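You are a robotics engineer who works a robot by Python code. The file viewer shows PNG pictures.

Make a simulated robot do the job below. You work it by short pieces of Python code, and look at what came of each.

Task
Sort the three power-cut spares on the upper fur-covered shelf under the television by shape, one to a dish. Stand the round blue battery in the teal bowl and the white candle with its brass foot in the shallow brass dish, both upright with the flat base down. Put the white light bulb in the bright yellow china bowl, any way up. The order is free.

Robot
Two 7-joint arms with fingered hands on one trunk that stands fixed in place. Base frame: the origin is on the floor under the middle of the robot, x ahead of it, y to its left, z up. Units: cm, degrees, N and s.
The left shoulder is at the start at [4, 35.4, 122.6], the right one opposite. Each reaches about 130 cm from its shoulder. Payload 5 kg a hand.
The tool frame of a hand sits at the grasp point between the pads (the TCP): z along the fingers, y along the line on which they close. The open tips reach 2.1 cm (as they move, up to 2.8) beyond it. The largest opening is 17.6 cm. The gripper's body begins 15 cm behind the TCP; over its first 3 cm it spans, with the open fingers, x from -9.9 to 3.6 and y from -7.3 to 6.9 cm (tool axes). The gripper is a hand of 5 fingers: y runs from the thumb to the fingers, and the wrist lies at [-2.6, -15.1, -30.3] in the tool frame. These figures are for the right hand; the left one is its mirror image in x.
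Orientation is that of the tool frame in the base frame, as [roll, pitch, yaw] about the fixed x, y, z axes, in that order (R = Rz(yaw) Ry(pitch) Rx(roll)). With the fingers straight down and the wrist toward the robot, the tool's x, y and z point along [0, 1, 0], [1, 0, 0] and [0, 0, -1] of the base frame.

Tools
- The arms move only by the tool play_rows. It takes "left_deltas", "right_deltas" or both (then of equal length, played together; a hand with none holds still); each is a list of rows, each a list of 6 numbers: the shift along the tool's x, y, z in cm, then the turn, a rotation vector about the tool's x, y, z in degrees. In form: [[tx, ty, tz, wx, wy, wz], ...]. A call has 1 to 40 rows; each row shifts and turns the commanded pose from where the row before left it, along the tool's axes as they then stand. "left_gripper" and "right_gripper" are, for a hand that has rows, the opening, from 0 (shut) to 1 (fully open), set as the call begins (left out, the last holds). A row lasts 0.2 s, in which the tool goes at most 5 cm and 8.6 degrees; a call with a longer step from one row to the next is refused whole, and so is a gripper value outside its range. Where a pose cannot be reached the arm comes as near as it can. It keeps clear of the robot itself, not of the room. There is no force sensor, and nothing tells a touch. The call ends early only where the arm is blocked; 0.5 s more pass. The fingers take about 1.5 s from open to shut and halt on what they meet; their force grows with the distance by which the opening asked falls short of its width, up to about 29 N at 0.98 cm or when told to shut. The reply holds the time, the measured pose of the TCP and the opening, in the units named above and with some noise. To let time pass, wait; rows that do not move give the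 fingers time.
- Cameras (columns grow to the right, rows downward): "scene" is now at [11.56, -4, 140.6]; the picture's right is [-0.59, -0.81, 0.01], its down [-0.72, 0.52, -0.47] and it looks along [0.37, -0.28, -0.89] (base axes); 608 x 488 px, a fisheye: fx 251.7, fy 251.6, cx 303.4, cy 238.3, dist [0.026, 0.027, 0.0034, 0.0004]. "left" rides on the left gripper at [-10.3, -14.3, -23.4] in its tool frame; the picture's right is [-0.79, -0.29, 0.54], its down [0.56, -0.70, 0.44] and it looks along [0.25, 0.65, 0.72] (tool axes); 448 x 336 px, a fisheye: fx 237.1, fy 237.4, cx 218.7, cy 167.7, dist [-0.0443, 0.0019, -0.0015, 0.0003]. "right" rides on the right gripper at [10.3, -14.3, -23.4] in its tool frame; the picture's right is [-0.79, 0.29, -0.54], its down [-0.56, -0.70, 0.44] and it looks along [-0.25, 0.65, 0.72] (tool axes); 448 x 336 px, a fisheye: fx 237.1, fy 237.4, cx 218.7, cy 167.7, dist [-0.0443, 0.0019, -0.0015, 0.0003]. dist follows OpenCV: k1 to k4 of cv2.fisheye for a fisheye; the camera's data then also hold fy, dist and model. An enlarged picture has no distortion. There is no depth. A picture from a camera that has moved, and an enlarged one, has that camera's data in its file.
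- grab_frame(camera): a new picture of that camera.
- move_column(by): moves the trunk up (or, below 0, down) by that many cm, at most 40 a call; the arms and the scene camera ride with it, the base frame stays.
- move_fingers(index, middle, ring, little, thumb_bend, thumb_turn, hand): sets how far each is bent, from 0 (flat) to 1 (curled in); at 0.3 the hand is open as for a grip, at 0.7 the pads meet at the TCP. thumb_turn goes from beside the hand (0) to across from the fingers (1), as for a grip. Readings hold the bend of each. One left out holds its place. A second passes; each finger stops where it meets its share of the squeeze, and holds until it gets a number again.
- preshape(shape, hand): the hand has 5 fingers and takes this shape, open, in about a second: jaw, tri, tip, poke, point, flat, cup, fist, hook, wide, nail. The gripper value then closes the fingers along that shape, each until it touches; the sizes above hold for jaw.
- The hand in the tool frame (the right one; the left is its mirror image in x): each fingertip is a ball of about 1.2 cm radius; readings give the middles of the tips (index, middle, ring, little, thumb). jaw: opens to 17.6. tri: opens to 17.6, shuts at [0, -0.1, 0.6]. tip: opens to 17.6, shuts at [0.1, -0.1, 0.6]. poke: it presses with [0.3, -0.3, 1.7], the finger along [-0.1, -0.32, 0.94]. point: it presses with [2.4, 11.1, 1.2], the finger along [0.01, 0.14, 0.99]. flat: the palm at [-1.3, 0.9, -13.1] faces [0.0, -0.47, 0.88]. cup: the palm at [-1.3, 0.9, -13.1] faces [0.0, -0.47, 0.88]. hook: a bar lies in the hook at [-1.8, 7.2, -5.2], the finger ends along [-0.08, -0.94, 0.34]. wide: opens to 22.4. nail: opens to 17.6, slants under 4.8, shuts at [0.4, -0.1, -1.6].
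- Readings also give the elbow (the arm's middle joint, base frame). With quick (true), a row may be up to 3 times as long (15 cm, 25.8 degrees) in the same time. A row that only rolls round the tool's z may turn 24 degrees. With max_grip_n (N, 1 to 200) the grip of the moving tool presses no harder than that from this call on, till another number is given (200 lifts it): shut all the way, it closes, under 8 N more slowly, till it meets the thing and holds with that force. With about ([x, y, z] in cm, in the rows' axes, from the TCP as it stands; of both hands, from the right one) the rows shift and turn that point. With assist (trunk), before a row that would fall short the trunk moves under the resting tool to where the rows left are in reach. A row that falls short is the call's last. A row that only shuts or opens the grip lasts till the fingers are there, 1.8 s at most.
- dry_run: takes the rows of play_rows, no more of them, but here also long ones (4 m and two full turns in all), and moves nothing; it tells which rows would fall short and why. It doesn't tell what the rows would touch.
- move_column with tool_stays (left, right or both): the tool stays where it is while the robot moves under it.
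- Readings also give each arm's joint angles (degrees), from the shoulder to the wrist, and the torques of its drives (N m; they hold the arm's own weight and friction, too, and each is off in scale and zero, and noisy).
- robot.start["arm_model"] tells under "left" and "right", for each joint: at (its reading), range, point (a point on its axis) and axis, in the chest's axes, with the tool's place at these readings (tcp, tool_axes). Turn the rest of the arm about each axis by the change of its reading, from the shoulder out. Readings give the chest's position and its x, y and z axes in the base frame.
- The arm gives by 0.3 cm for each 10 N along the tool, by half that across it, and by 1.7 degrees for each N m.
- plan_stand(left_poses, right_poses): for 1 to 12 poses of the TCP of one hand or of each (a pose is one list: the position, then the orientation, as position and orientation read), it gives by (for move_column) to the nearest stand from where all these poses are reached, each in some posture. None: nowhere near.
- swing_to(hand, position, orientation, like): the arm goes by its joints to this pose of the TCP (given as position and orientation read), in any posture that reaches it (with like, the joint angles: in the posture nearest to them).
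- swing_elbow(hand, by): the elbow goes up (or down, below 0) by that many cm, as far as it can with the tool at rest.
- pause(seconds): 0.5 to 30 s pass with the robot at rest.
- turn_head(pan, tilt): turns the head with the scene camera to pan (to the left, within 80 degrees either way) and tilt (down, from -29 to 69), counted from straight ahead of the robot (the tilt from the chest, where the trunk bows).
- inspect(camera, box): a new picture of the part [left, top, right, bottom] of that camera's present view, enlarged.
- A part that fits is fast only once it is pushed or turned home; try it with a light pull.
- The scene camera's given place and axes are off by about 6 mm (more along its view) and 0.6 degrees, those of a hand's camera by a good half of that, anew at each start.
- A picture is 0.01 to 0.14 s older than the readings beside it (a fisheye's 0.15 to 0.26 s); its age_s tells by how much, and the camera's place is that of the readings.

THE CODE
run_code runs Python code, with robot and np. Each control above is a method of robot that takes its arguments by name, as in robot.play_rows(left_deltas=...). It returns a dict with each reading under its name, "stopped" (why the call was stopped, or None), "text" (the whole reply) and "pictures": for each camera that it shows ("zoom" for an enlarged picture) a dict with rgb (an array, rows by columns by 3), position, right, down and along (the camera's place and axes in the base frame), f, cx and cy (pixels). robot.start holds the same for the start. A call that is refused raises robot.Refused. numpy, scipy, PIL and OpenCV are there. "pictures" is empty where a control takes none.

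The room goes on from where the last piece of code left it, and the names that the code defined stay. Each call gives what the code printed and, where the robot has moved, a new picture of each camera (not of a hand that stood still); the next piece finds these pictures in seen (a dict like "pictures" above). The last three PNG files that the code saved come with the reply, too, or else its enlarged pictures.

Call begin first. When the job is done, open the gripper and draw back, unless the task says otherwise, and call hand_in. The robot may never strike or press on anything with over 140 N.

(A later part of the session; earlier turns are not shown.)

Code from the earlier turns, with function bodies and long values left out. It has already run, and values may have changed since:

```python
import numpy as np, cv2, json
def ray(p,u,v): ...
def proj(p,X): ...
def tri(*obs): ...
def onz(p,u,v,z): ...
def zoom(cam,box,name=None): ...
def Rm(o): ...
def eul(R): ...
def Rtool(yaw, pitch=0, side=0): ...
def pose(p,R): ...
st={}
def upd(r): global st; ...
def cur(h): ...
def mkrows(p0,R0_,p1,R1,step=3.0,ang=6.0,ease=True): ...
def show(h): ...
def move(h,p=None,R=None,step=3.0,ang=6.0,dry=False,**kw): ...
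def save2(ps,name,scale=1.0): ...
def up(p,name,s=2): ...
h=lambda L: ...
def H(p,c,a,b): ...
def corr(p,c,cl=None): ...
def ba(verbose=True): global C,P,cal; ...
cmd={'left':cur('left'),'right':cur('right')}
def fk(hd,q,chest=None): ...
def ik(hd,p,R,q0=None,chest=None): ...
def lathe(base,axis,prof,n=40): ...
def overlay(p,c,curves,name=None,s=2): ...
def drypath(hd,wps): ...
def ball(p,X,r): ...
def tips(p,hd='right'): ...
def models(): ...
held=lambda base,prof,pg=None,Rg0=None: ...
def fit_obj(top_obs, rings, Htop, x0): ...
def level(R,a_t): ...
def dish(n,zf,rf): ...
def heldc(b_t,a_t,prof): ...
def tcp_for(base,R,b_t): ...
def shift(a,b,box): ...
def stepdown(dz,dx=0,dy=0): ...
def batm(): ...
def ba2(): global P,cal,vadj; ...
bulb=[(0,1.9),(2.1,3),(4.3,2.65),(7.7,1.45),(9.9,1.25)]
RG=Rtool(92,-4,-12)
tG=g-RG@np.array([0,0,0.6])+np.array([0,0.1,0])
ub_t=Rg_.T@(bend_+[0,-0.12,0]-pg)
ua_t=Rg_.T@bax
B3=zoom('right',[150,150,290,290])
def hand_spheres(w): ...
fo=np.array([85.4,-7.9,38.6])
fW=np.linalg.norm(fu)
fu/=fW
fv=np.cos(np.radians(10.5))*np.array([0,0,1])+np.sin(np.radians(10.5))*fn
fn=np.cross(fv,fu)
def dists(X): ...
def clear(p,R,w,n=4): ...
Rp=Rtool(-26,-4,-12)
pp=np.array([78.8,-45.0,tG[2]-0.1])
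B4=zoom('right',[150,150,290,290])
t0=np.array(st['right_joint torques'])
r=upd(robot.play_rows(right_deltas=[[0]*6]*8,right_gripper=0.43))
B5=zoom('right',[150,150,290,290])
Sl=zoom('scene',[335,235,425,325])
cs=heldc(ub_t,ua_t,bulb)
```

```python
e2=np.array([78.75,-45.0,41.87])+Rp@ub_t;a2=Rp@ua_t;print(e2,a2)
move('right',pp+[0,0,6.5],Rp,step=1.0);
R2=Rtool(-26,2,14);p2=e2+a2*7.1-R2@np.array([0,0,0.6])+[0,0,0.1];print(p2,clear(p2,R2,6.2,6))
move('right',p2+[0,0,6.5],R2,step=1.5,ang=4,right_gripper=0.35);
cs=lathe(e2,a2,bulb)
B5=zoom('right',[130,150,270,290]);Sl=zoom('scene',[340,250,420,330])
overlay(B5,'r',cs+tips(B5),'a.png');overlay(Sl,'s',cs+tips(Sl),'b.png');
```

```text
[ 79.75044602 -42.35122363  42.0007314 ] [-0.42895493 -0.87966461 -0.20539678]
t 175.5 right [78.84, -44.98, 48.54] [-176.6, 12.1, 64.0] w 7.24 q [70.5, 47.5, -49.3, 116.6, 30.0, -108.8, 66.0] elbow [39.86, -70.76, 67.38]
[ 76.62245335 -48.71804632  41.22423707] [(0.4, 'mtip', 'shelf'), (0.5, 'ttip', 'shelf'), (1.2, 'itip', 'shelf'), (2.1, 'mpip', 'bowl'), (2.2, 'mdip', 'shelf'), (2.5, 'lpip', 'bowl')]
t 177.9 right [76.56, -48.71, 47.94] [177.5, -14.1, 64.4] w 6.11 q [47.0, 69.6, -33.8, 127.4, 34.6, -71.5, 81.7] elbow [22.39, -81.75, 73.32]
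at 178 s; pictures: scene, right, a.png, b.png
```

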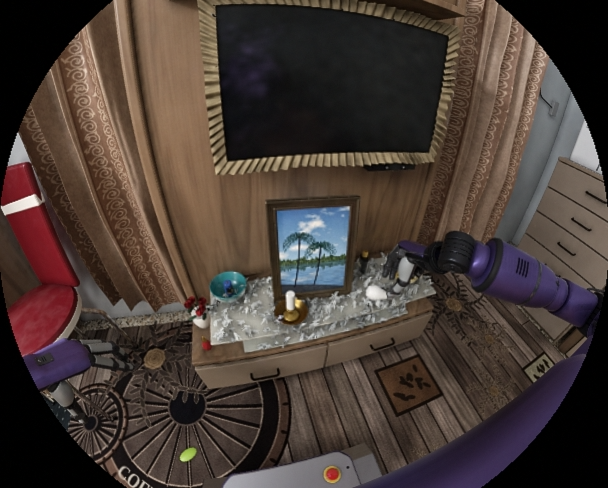

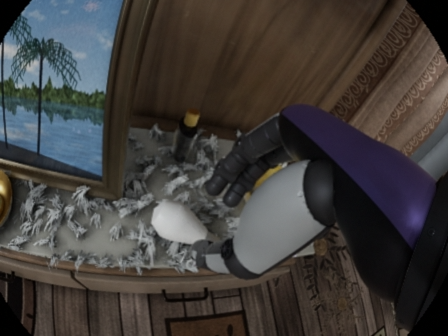

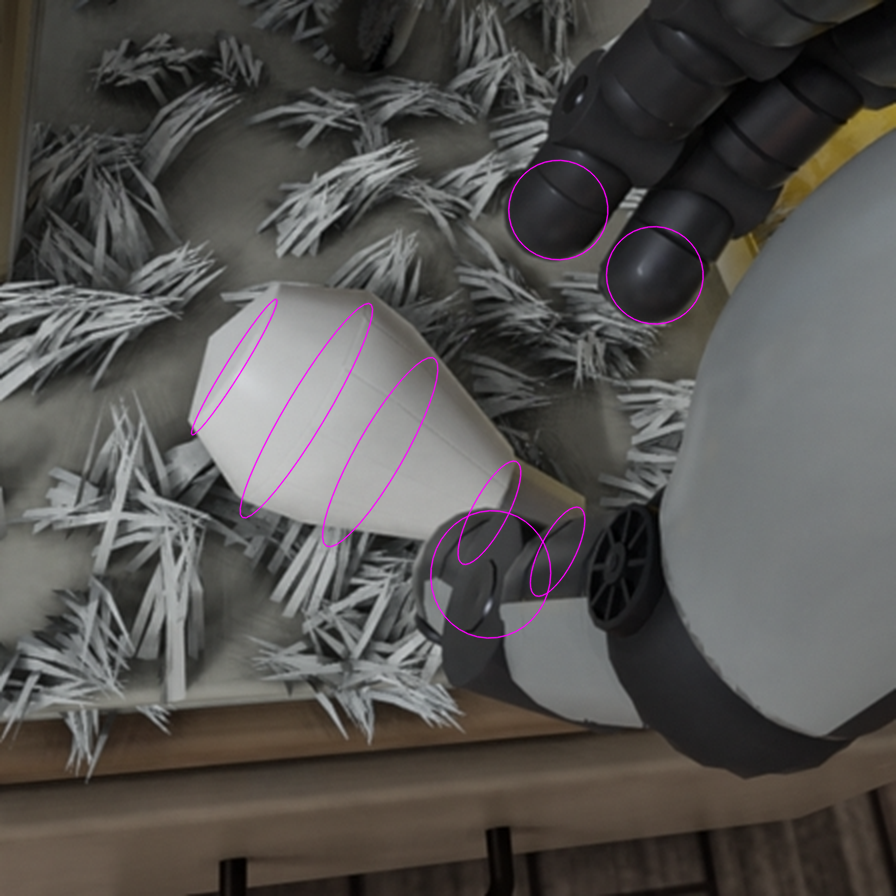

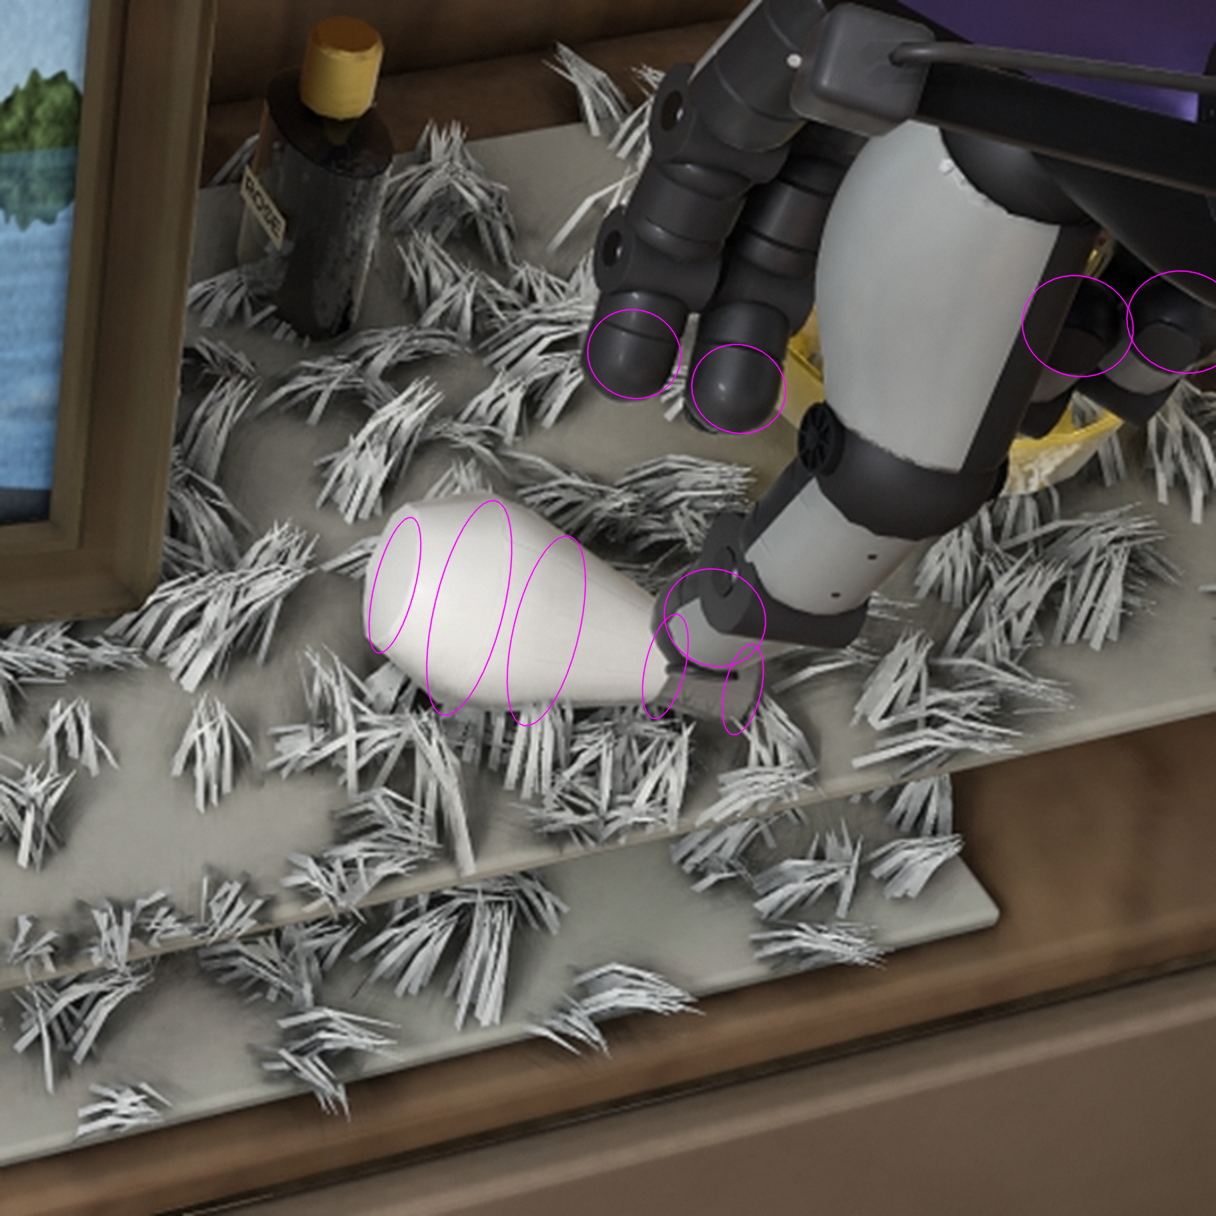

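```python
bulb=[(0,1.9),(1.7,3),(3.0,2.95),(7.7,1.4),(9.8,1.3)]
e2=e2+np.array([0.22,0.08,0])
p2=e2+a2*7.25-R2@np.array([0,0,0.6])+[0,0,0.05];print(p2,clear(p2,R2,6.0,6))
move('right',p2+[0,0,1.5],R2,step=1.2);
move('right',p2,R2,step=0.5);
cs=lathe(e2,a2,bulb)
B5=zoom('right',[150,150,290,290]);overlay(B5,'r',cs+tips(B5),'c.png');print(st['right_joint torques'])
r=upd(robot.play_rows(right_deltas=[[0]*6]*12,right_gripper=0.0,max_grip_n=6));print(r['right_fingertips'],r['right_grip_width'],st['right_joint torques'])
B6=zoom('right',[150,150,290,290]);Sl=zoom('scene',[340,250,420,330])
overlay(B6,'r',cs+tips(B6),'a.png');overlay(Sl,'s',cs+tips(Sl),'b.png');
```

```text
[ 76.77811011 -48.76999602  41.14342755] [(0.3, 'mtip', 'shelf'), (0.5, 'ttip', 'shelf'), (1.1, 'itip', 'shelf'), (2.0, 'mpip', 'bowl'), (2.1, 'mdip', 'shelf'), (2.3, 'lpip', 'bowl')]
t 179.7 right [76.77, -48.75, 42.65] [177.6, -14.1, 64.4] w 6.11 q [43.5, 67.4, -35.3, 124.6, 29.6, -68.3, 82.4] elbow [22.12, -80.79, 71.42]
t 181.1 right [76.9, -48.88, 41.3] [177.6, -14.0, 64.4] w 6.11 q [42.6, 66.8, -35.6, 123.7, 28.3, -67.3, 82.5] elbow [21.72, -80.34, 70.64]
[38.88, 30.42, 31.07, 14.07, -4.69, 2.91, -0.61]
[[1.47, 2.71, 0.7], [-1.51, 2.13, 0.61], [-4.42, -0.89, -11.28], [-6.45, -1.0, -12.23], [-0.06, -3.13, 0.41]] 2.73 [39.04, 30.43, 31.35, 13.17, -4.67, 3.02, -0.41]
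at 185 s; pictures: scene, right, c.png, a.png, b.png
```

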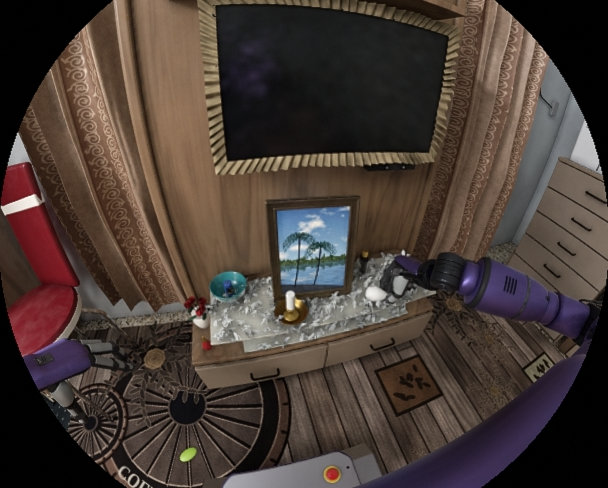

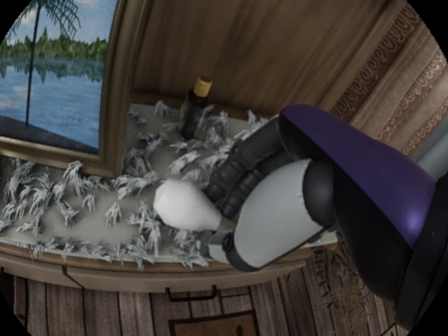

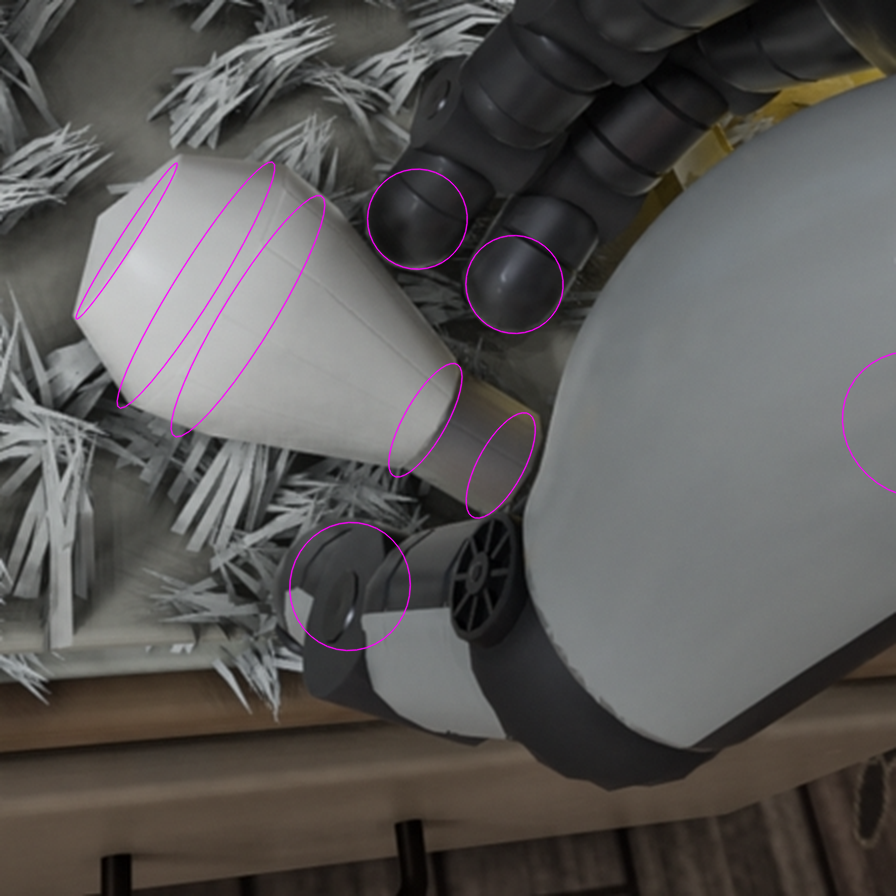

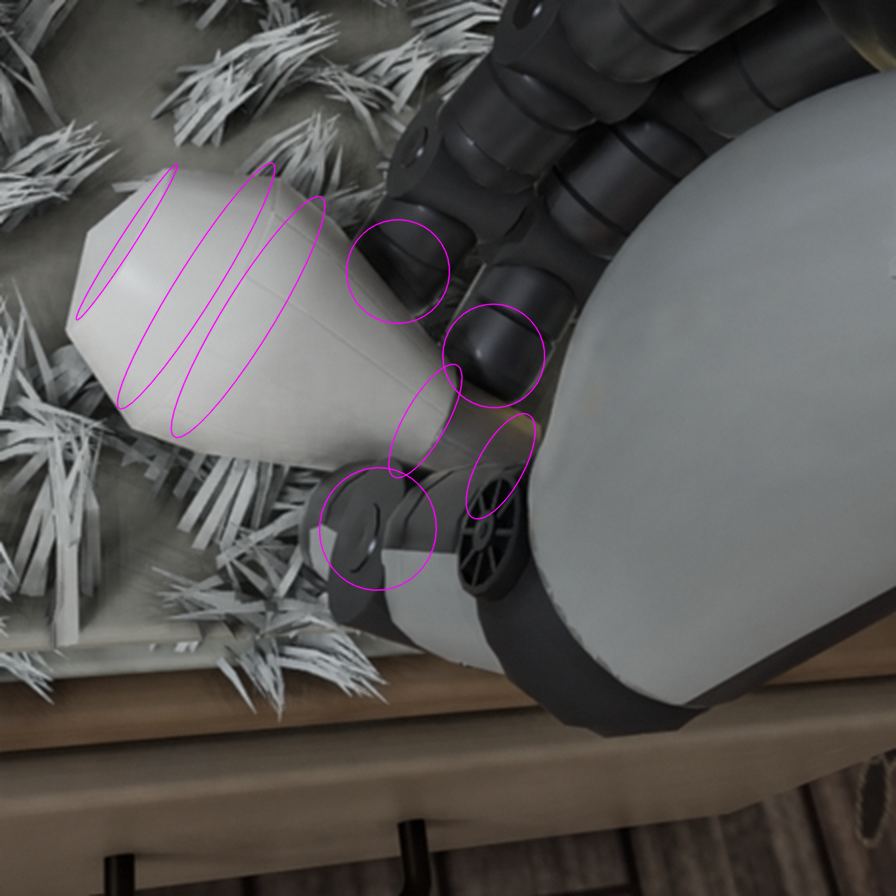

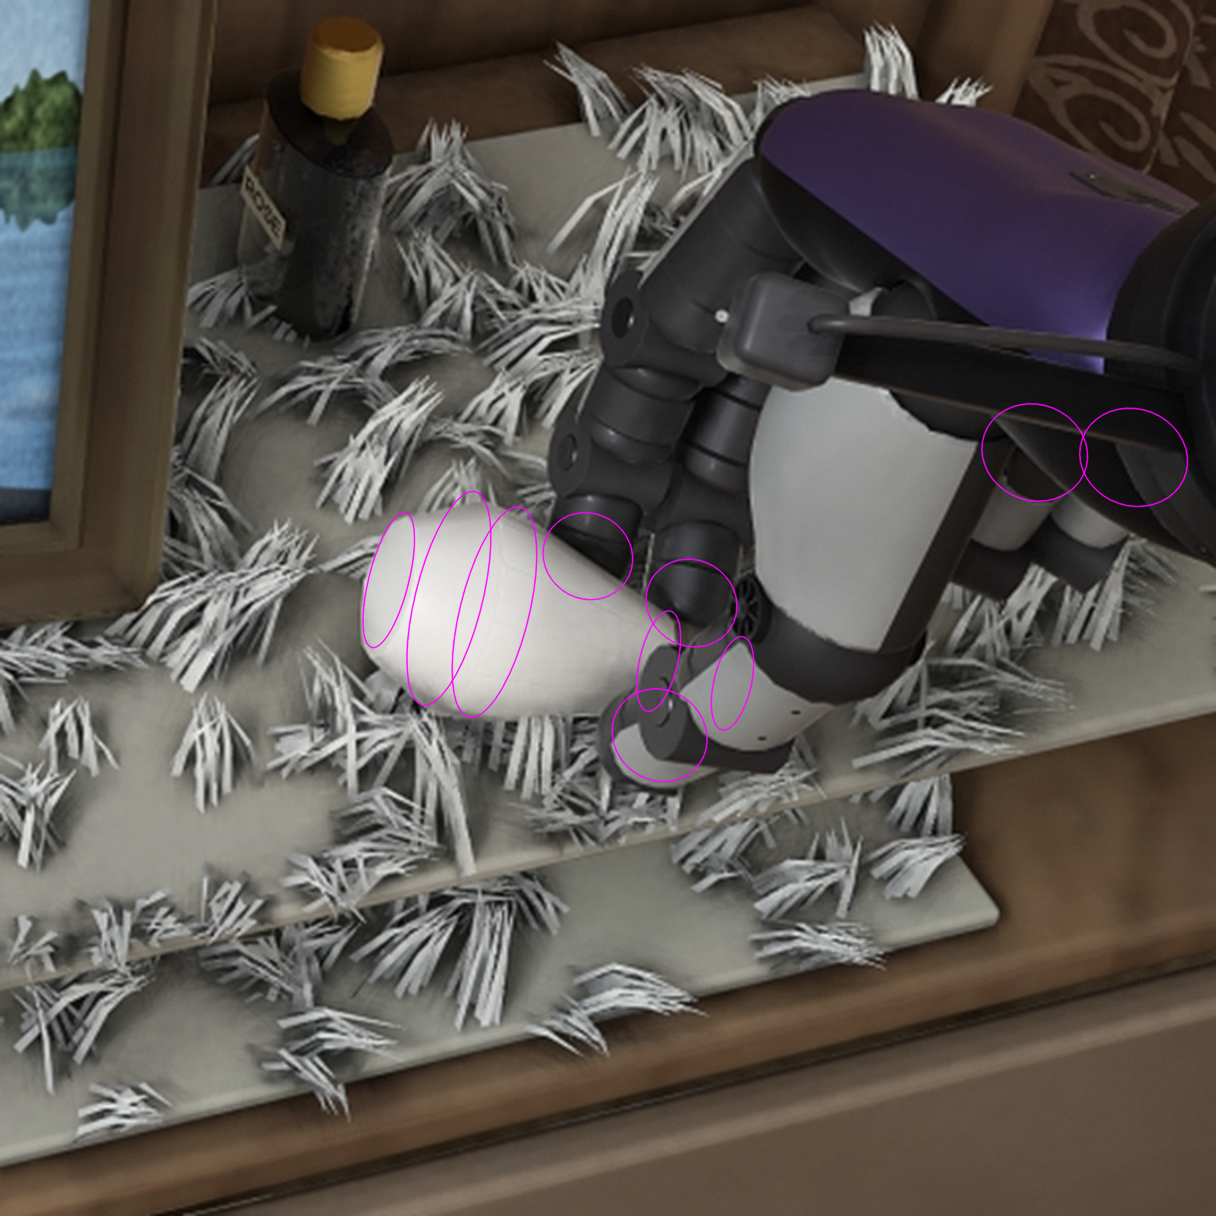

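```python
upd(robot.play_rows(right_deltas=[[0]*6]*3,right_gripper=0.0,max_grip_n=10))
B6=zoom('right',[140,150,280,290])
e3=e2+np.array([-0.33,0.1,0]);pg,Rg_=cmd['right'];nb_t=Rg_.T@(e3-pg-[0.05,-0.05,0.08]);na_t=Rg_.T@a2
move('right',p2+[0,0,1.6],R2,step=0.5);
upd(robot.pause(seconds=1.0))
B7=zoom('right',[140,150,280,290]);print(shift(B6['rgb'],B7['rgb'],(215,190,275,235)),st['right_fingertips'])
Sl=zoom('scene',[340,250,420,330])
overlay(B6,'r',lathe(pg+Rg_@nb_t,a2,bulb),'c.png')
overlay(B7,'r',heldc(nb_t,na_t,bulb),'a.png');overlay(Sl,'s',heldc(nb_t,na_t,bulb),'b.png');
```

```text
t 187.3 right [76.85, -48.68, 42.79] [177.5, -14.0, 64.3] w 2.79 q [43.4, 67.2, -35.0, 124.6, 29.7, -68.6, 82.1] elbow [22.15, -80.77, 71.17]
(-0.2, 0.4, 1.0) [[1.47, 2.71, 0.7], [-1.46, 2.01, 0.63], [-4.4, -0.72, -11.52], [-6.51, -0.88, -12.42], [-0.06, -3.13, 0.41]]
at 188 s; pictures: scene, right, c.png, a.png, b.png
```

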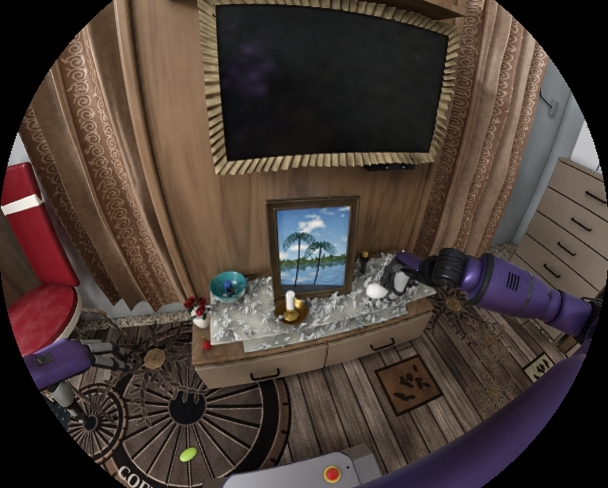

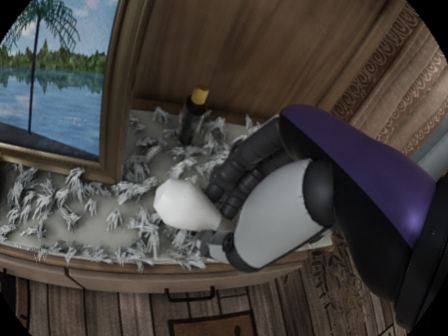

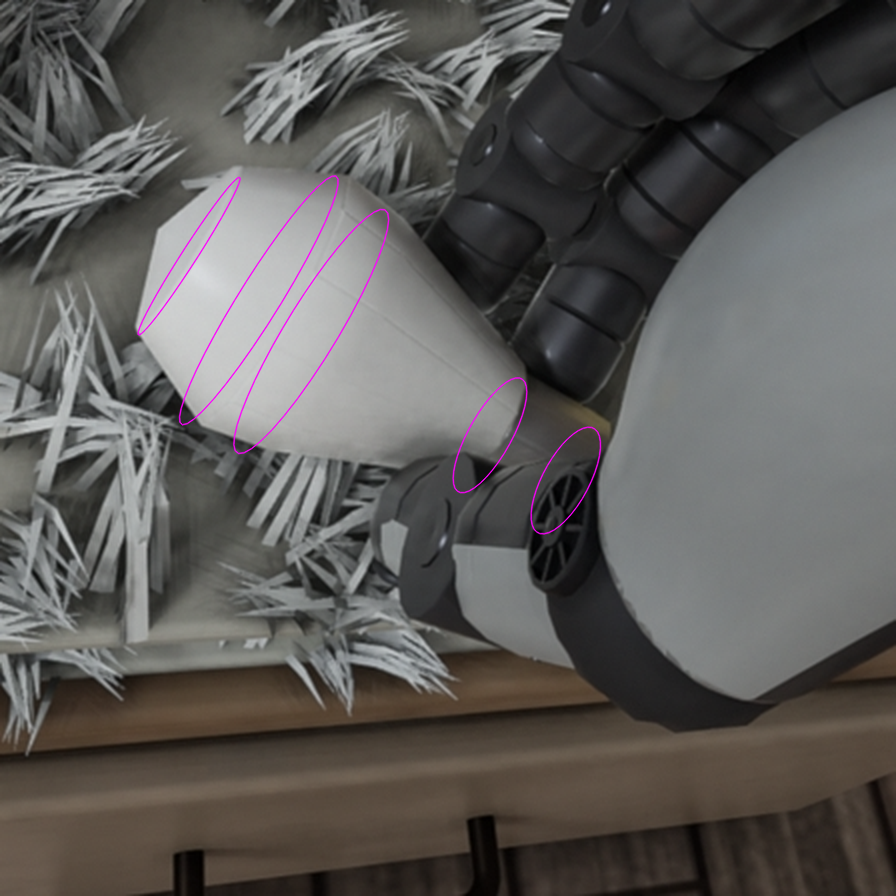

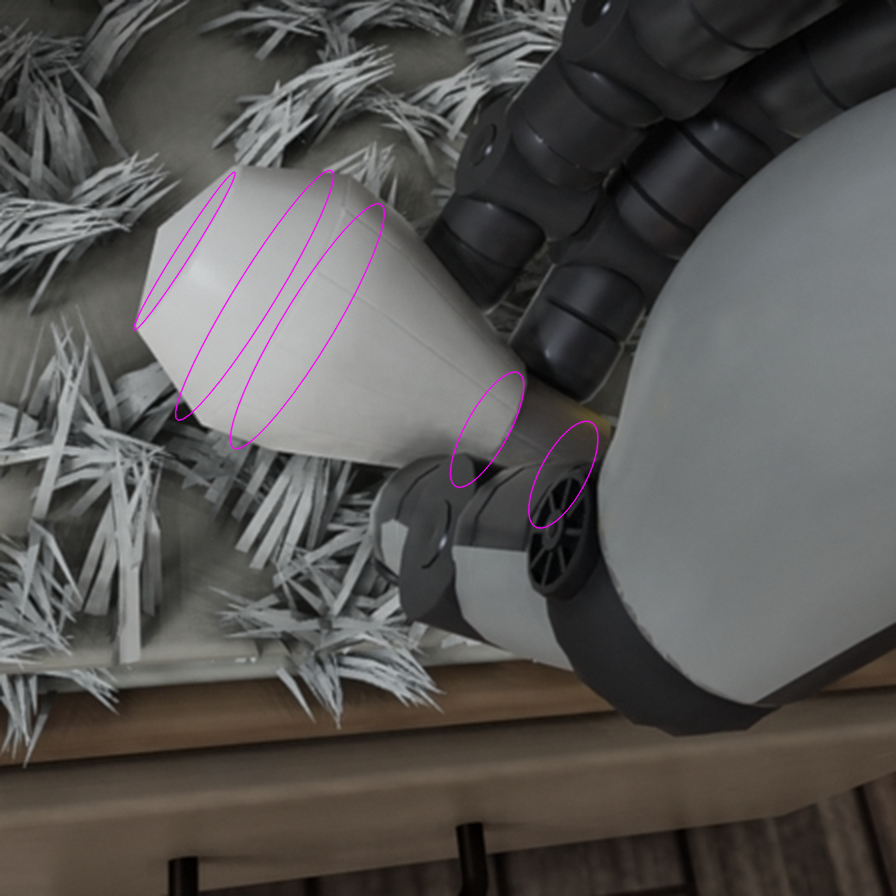

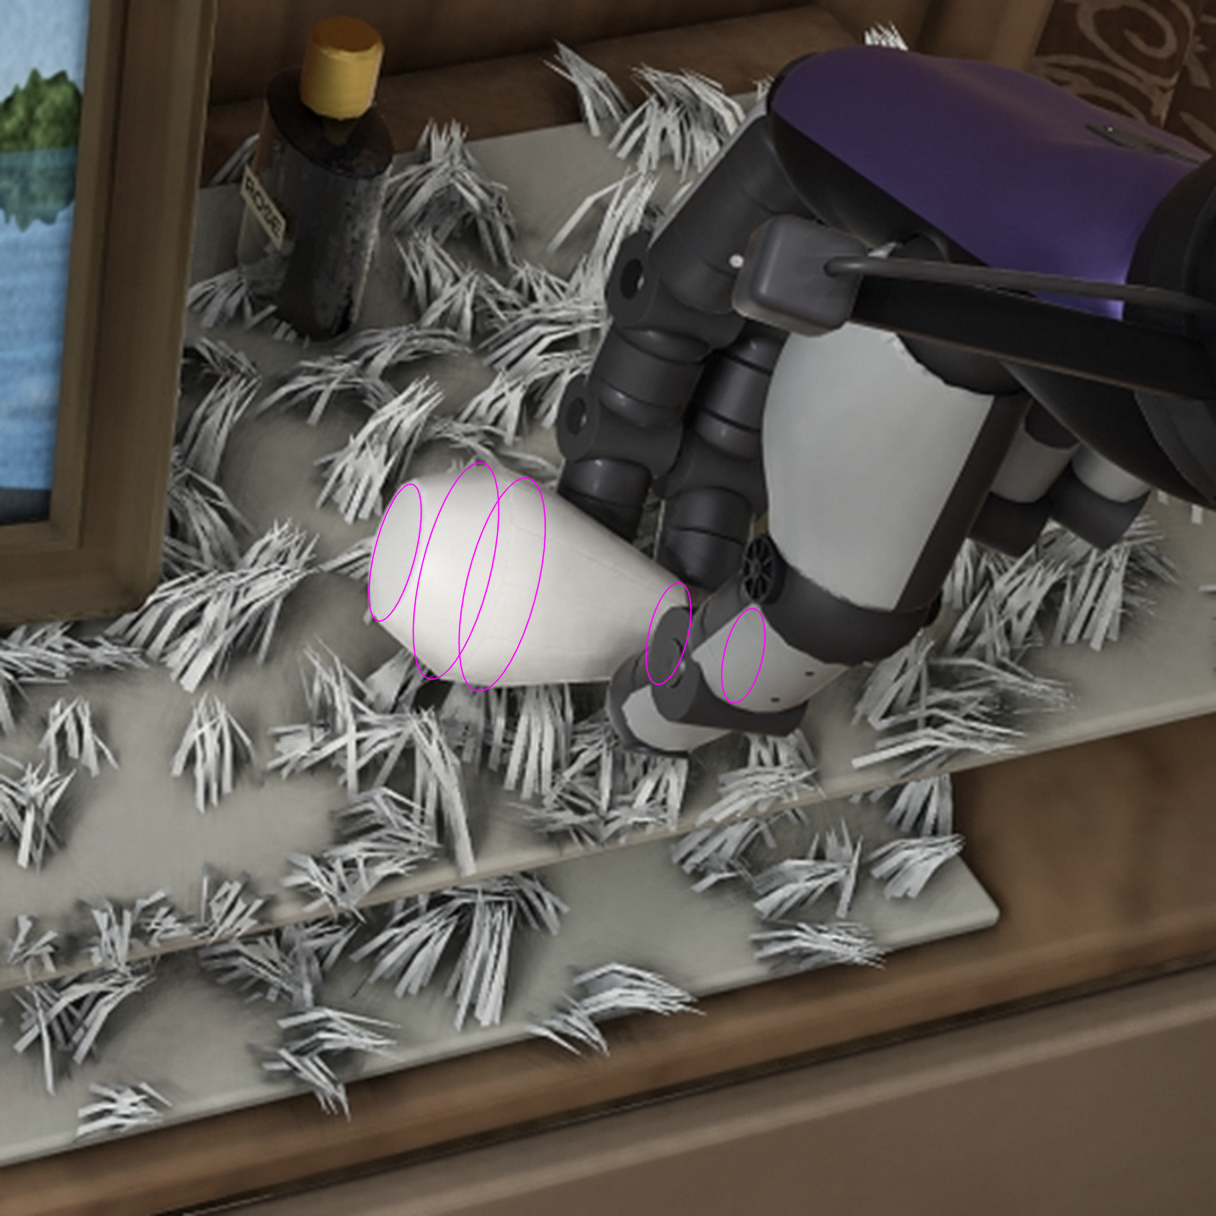

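```python
YC=np.array([85.0,-63.0]);ZF=38.95
def place_pose(yaw,theta,off,lat=0.0):
    best=None
    for sd in np.arange(-45,0,0.25):
        R=Rtool(yaw,2,sd);a=R@na_t;e=abs(np.degrees(np.arcsin(a[2]))-theta)
        if best is None or e<best[0]: best=(e,R,sd)
    R=best[1];pts_=np.concatenate(lathe(R@nb_t,R@na_t,bulb,73));low=pts_[pts_[:,2].argmin()]
    a=R@na_t;hd=a[:2]/np.linalg.norm(a[:2]);yl=R[:2,1]/np.linalg.norm(R[:2,1])
    p=np.array([*(YC+hd*off+yl*lat),ZF])-low
    B=pts_+p
    return p,R,best[2],B
def rimclear(p,R,opn):
    out=[]
    for nm,t,sg in zip(('i','m','t'),[st['right_fingertips'][k] for k in (0,1,4)],(1,1,-1)):
        d=9
        for s in np.linspace(0,2,9):
            c=np.array(t)+[0,sg*(opn+1.95*s),-2.0*s];X=p+R@c;r_=1.3+0.35*min(s,1)
            rr=np.hypot(X[0]-YC[0],X[1]-YC[1]);d=min(d,np.hypot(max(0,abs(rr-5.85)-.15),max(0,X[2]-43.2))-r_)
        out.append(round(float(d),2))
    return out
for yaw,th,off,lat in [(-10,24,-1.3,0),(-10,27,-1.2,0),(-10,30,-1.1,0),(-26,27,-1.2,0),(0,27,-1.2,0)]:
    p,R,sd,B=place_pose(yaw,th,off,lat);rr=np.hypot(B[:,0]-YC[0],B[:,1]-YC[1])
    print(yaw,th,sd,p.round(2),'rim',rimclear(p,R,0),rimclear(p,R,0.6),'max r',rr.max().round(2),'z there',B[rr.argmax(),2].round(2),[c for c in clear(p,R,3,12) if c[2]!='bowl'][:2])
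p3,R3,sd,B=place_pose(-10,27,-1.2,0)
drypath('right',[(p2+[0,0,8],R2),(p2+[1,-4,11],R3),(p3+[0,0,7],R3),(p3,R3)]);
```

```text
-10 24 -21.75 [ 84.91 -65.25  44.58] rim [0.55, 0.58, 0.77] [0.18, 0.39, 0.39] max r 5.42 z there 43.79 [(3.6, 'itip', 'shelf'), (4.0, 'ttip', 'shelf')]
-10 27 -24.75 [ 85.15 -65.09  44.76] rim [0.52, 0.81, 1.09] [0.15, 0.62, 0.71] max r 5.26 z there 44.14 [(3.7, 'itip', 'shelf'), (4.2, 'ttip', 'shelf')]
-10 30 -27.75 [ 85.14 -64.88  44.92] rim [0.61, 1.13, 1.25] [0.25, 0.93, 0.87] max r 5.08 z there 44.46 [(3.8, 'itip', 'shelf'), (4.3, 'ttip', 'shelf')]
-26 27 -24.75 [ 84.37 -64.96  44.76] rim [0.64, 0.89, 0.96] [0.28, 0.7, 0.58] max r 5.26 z there 44.13 [(3.7, 'itip', 'shelf'), (4.2, 'ttip', 'shelf')]
0 27 -24.75 [ 85.33 -65.04  44.76] rim [0.61, 0.87, 0.99] [0.25, 0.68, 0.61] max r 5.26 z there 44.13 [(3.7, 'itip', 'shelf'), (4.2, 'ttip', 'shelf')]
every row is in reach
right fingertips at the last pose, as now bent (base frame): [[88.1, -64.5, 43.8], [86.9, -67.0, 45.2], [84.2, -64.1, 57.2], [83.7, -65.6, 58.9], [82.1, -64.8, 44.4]]
at 188 s; pictures: scene
```

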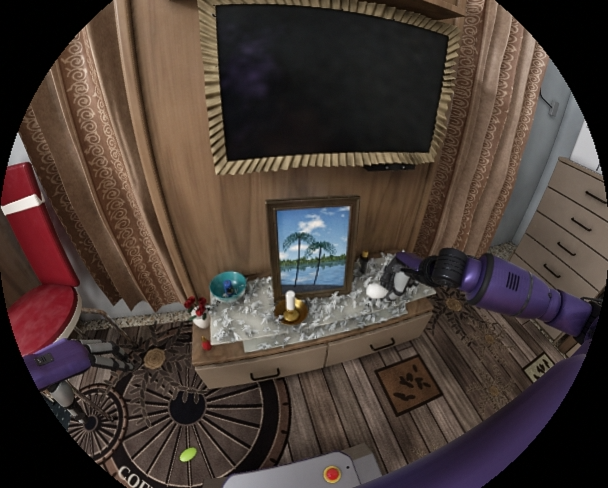

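```python
p3,R3,sd,B=place_pose(-10,26,-1.35,-0.2);print(p3,rimclear(p3,R3,0),rimclear(p3,R3,.6),clear(p2+[1,-4,11],R3,3,2))
move('right',p2+[0,-1,7],R2,step=1.3);
move('right',p2+[2,-6,11],R3,step=1.5,ang=4);
move('right',p3+[0,0,6.5],R3,step=1.5);
move('right',p3+[0,0,3],R3,step=1.0);
B7=zoom('right',[125,150,275,300]);Sl=zoom('scene',[370,230,445,305]);print(st['right_fingertips'])
cs=heldc(nb_t,na_t,bulb)+dish('yellow',39,3.3)
overlay(B7,'r',cs,'a.png');overlay(Sl,'s',cs,'b.png');
```

```text
[ 84.71727835 -64.97095079  44.70268465] [0.75, 0.93, 0.8] [0.41, 0.73, 0.43] [(7.2, 'imcp', 'frame'), (7.6, 'p1', 'frame')]
t 190.2 right [76.77, -49.96, 48.25] [177.5, -14.0, 64.3] w 2.79 q [46.8, 70.6, -33.0, 126.8, 35.9, -70.7, 80.9] elbow [21.96, -81.78, 74.27]
t 193.4 right [78.81, -54.78, 52.38] [177.4, 24.0, 79.5] w 2.79 q [68.9, 58.9, -48.6, 122.5, 26.4, -98.6, 46.6] elbow [33.58, -76.55, 71.96]
t 196.0 right [84.67, -65.11, 51.59] [177.4, 23.8, 79.7] w 2.79 q [68.4, 62.8, -46.2, 110.5, 29.4, -85.6, 38.9] elbow [31.3, -78.71, 74.1]
t 197.7 right [84.74, -64.9, 47.84] [177.3, 23.9, 79.5] w 2.79 q [65.7, 62.1, -46.9, 109.4, 26.8, -83.3, 40.4] elbow [31.12, -78.21, 72.57]
[[1.47, 2.71, 0.7], [-1.46, 2.01, 0.63], [-4.4, -0.72, -11.52], [-6.51, -0.88, -12.42], [-0.06, -3.13, 0.41]]
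at 198 s; pictures: scene, right, a.png, b.png
```

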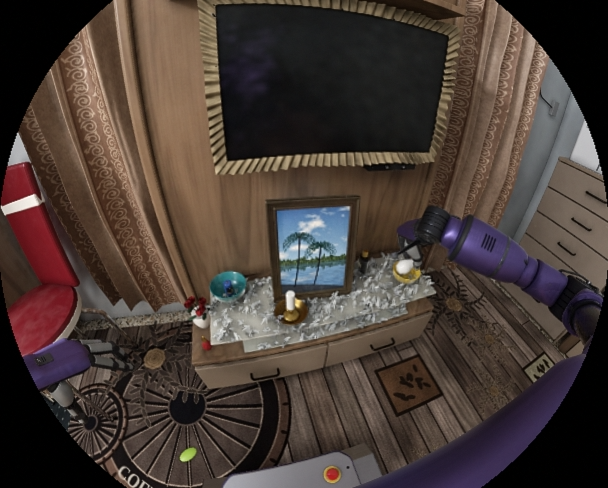

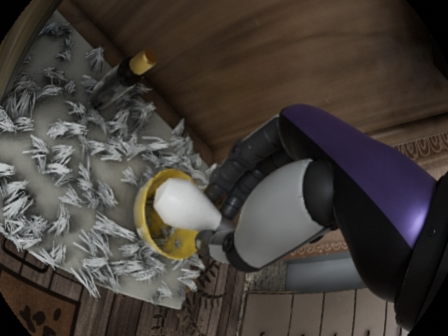

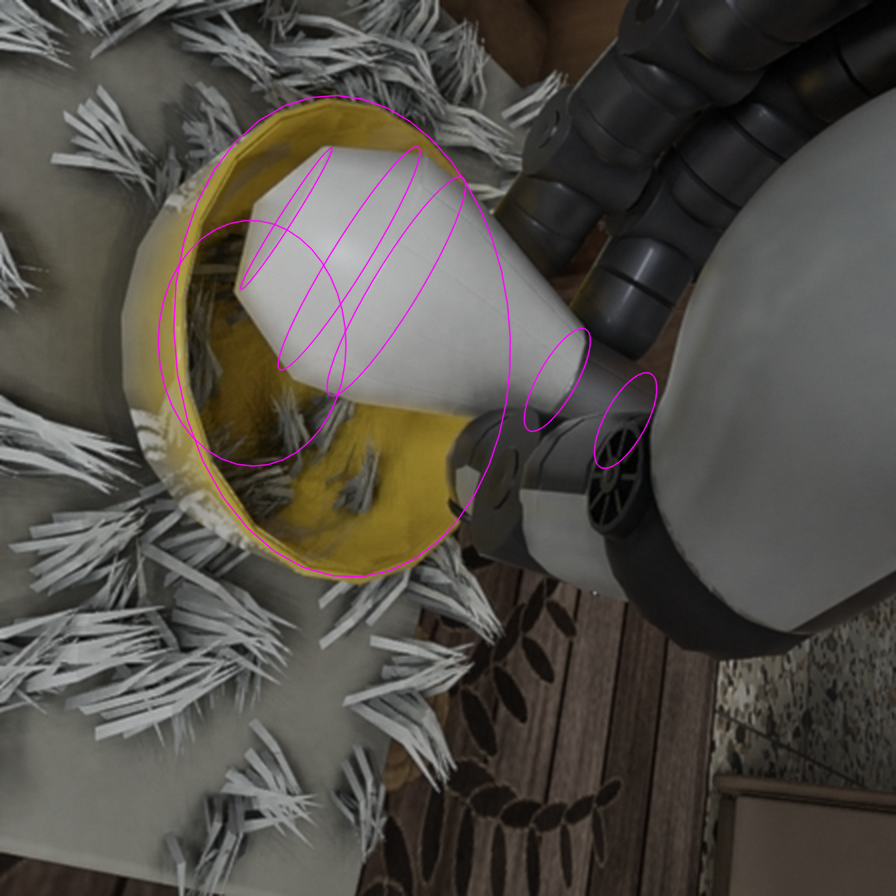

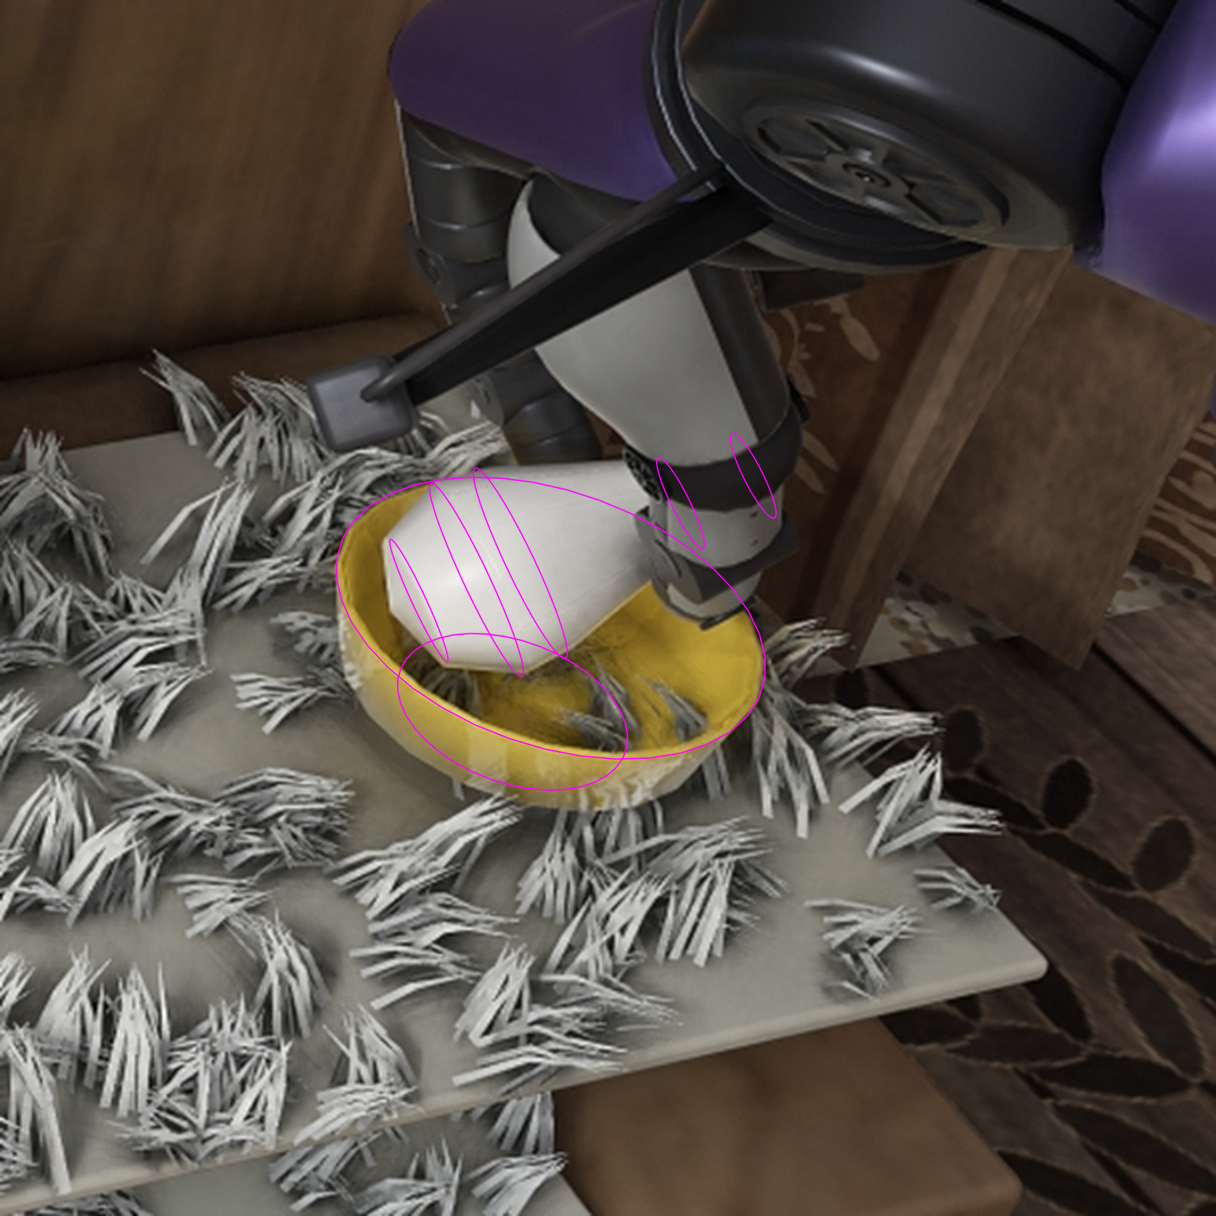

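```python
p3=p3+np.array([0,-0.08,0])
move('right',p3+[0,0,0.9],R3,step=0.6);
upd(robot.pause(seconds=0.5))
A0=zoom('right',[140,150,280,290]);t0=np.array(st['right_joint torques'])
for dz in (0.3,0.25,0.2,0.2,0.2):
    stepdown(dz);a=zoom('right',[140,150,280,290]);dt=np.array(st['right_joint torques'])-t0
    s1=shift(A0['rgb'],a['rgb'],(62,85,135,190))
    print(cmd['right'][0].round(2),st['right_position'],s1,dt.round(1))
    if np.hypot(*s1[:2])>1.2: break
Sl=zoom('scene',[375,240,435,300])
cs=heldc(nb_t,na_t,bulb)+dish('yellow',39,3.3)
overlay(a,'r',cs,'a.png');overlay(Sl,'s',cs,'b.png');
```

```text
t 199.2 right [84.7, -64.95, 45.95] [177.3, 23.9, 79.5] w 2.79 q [65.2, 62.1, -48.5, 108.6, 25.8, -81.5, 41.7] elbow [30.99, -78.09, 72.52]
[ 84.72 -65.05  45.3 ] [84.7, -65.1, 45.5] (1.9, -1.7, 1.0) [ 0.9 -0.   0.4  0.7 -0.1  0.1  0.1]
at 200 s; pictures: scene, right, a.png, b.png
```

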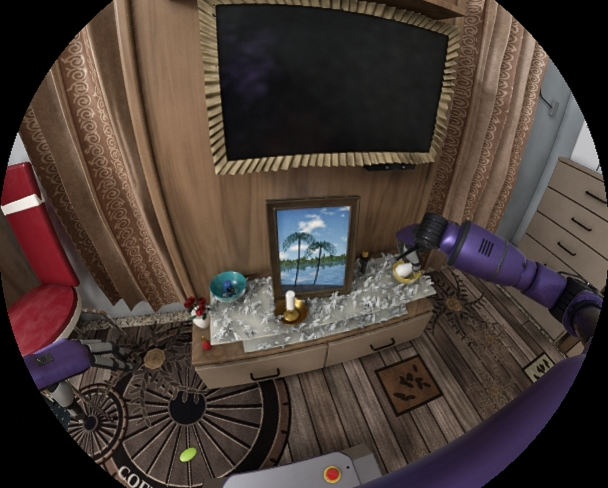

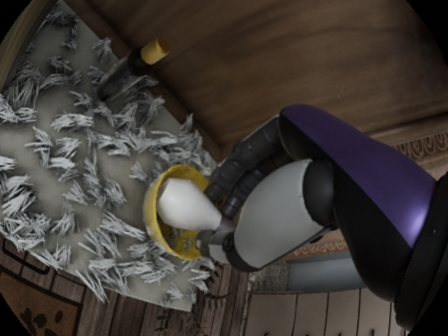

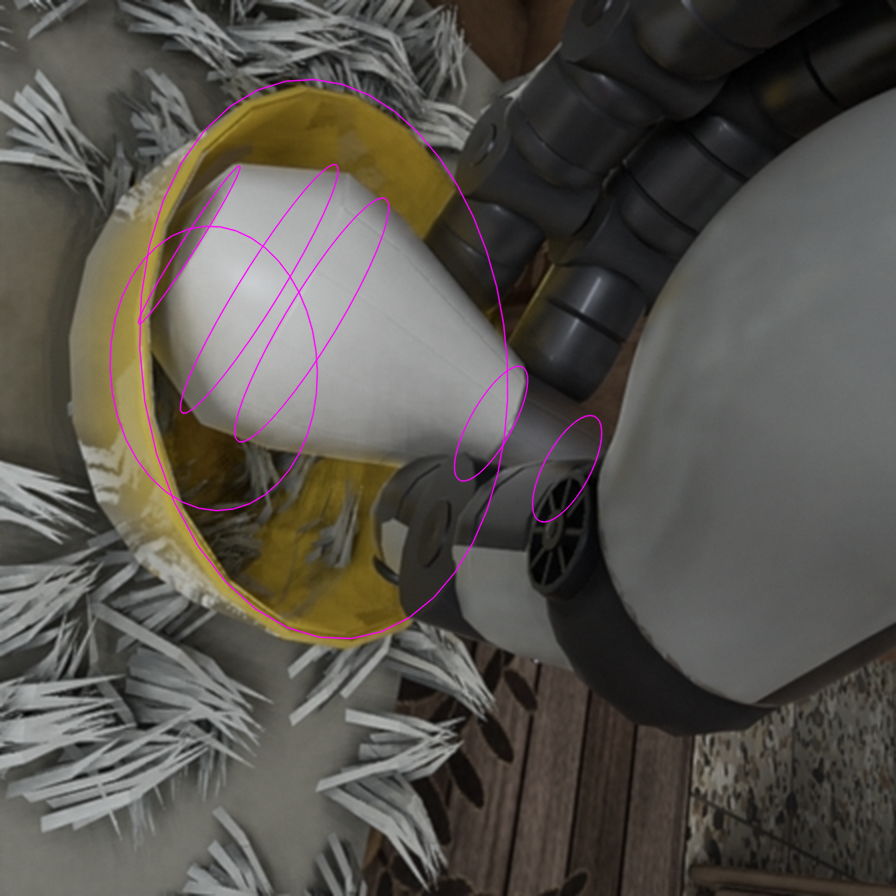

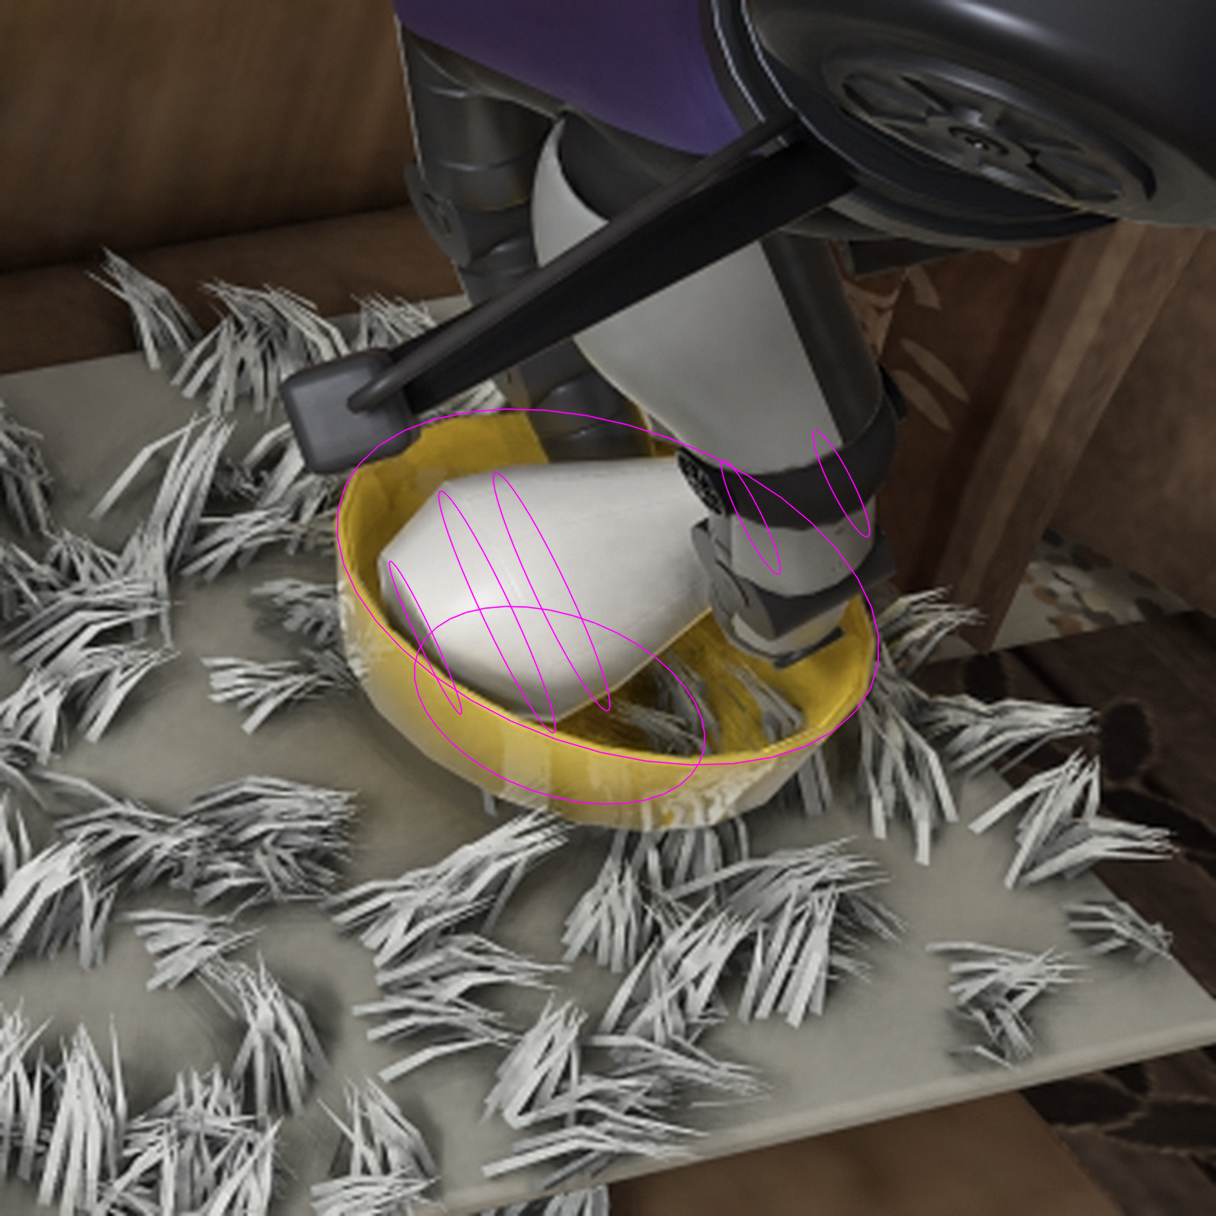

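```python
def outline(p):
    im=cv2.GaussianBlur(p['rgb'].astype(np.float32),(0,0),0.8);m=im[...,2]/(im[...,0]+1)
    out=[]
    for c in (130,145,160):
        col=m[68:105,c];k=np.argmax(col>0.65);out.append(68+k-(col[k]-0.65)/(col[k]-col[k-1]+1e-6))
    return np.round(out,1)
o0=outline(A0);print(o0,outline(a))
for dz in (0.25,0.2,0.2,0.15,0.15):
    stepdown(dz);a=zoom('right',[140,150,280,290]);dt=np.array(st['right_joint torques'])-t0
    o=outline(a)-o0
    print(cmd['right'][0].round(2),st['right_position'],o,dt.round(1))
    if abs(o.mean())>0.7 or abs(dt[5])>0.4: break
Sl=zoom('scene',[375,240,435,300])
cs=heldc(nb_t,na_t,bulb)+dish('yellow',39,3.3)
overlay(a,'r',cs,'a.png');overlay(Sl,'s',cs,'b.png');
```

```text
[82.1 83.4 84.7] [82.1 83.5 84.7]
[ 84.72 -65.05  45.05] [84.79, -65.06, 45.54] [0.1 0.1 0.2] [-0.1  0.6  0.3  1.1  0.  -0.1  0.1]
[ 84.72 -65.05  44.85] [84.85, -65.1, 45.02] [0.  0.  0.2] [-0.6  0.2  0.4  0.8  0.2  0.1  0.1]
[ 84.72 -65.05  44.65] [84.78, -64.91, 45.07] [1.1 1.2 1.4] [ 0.2 -0.4 -0.3  1.   0.3  0.2 -0. ]
at 202 s; pictures: scene, right, a.png, b.png
```

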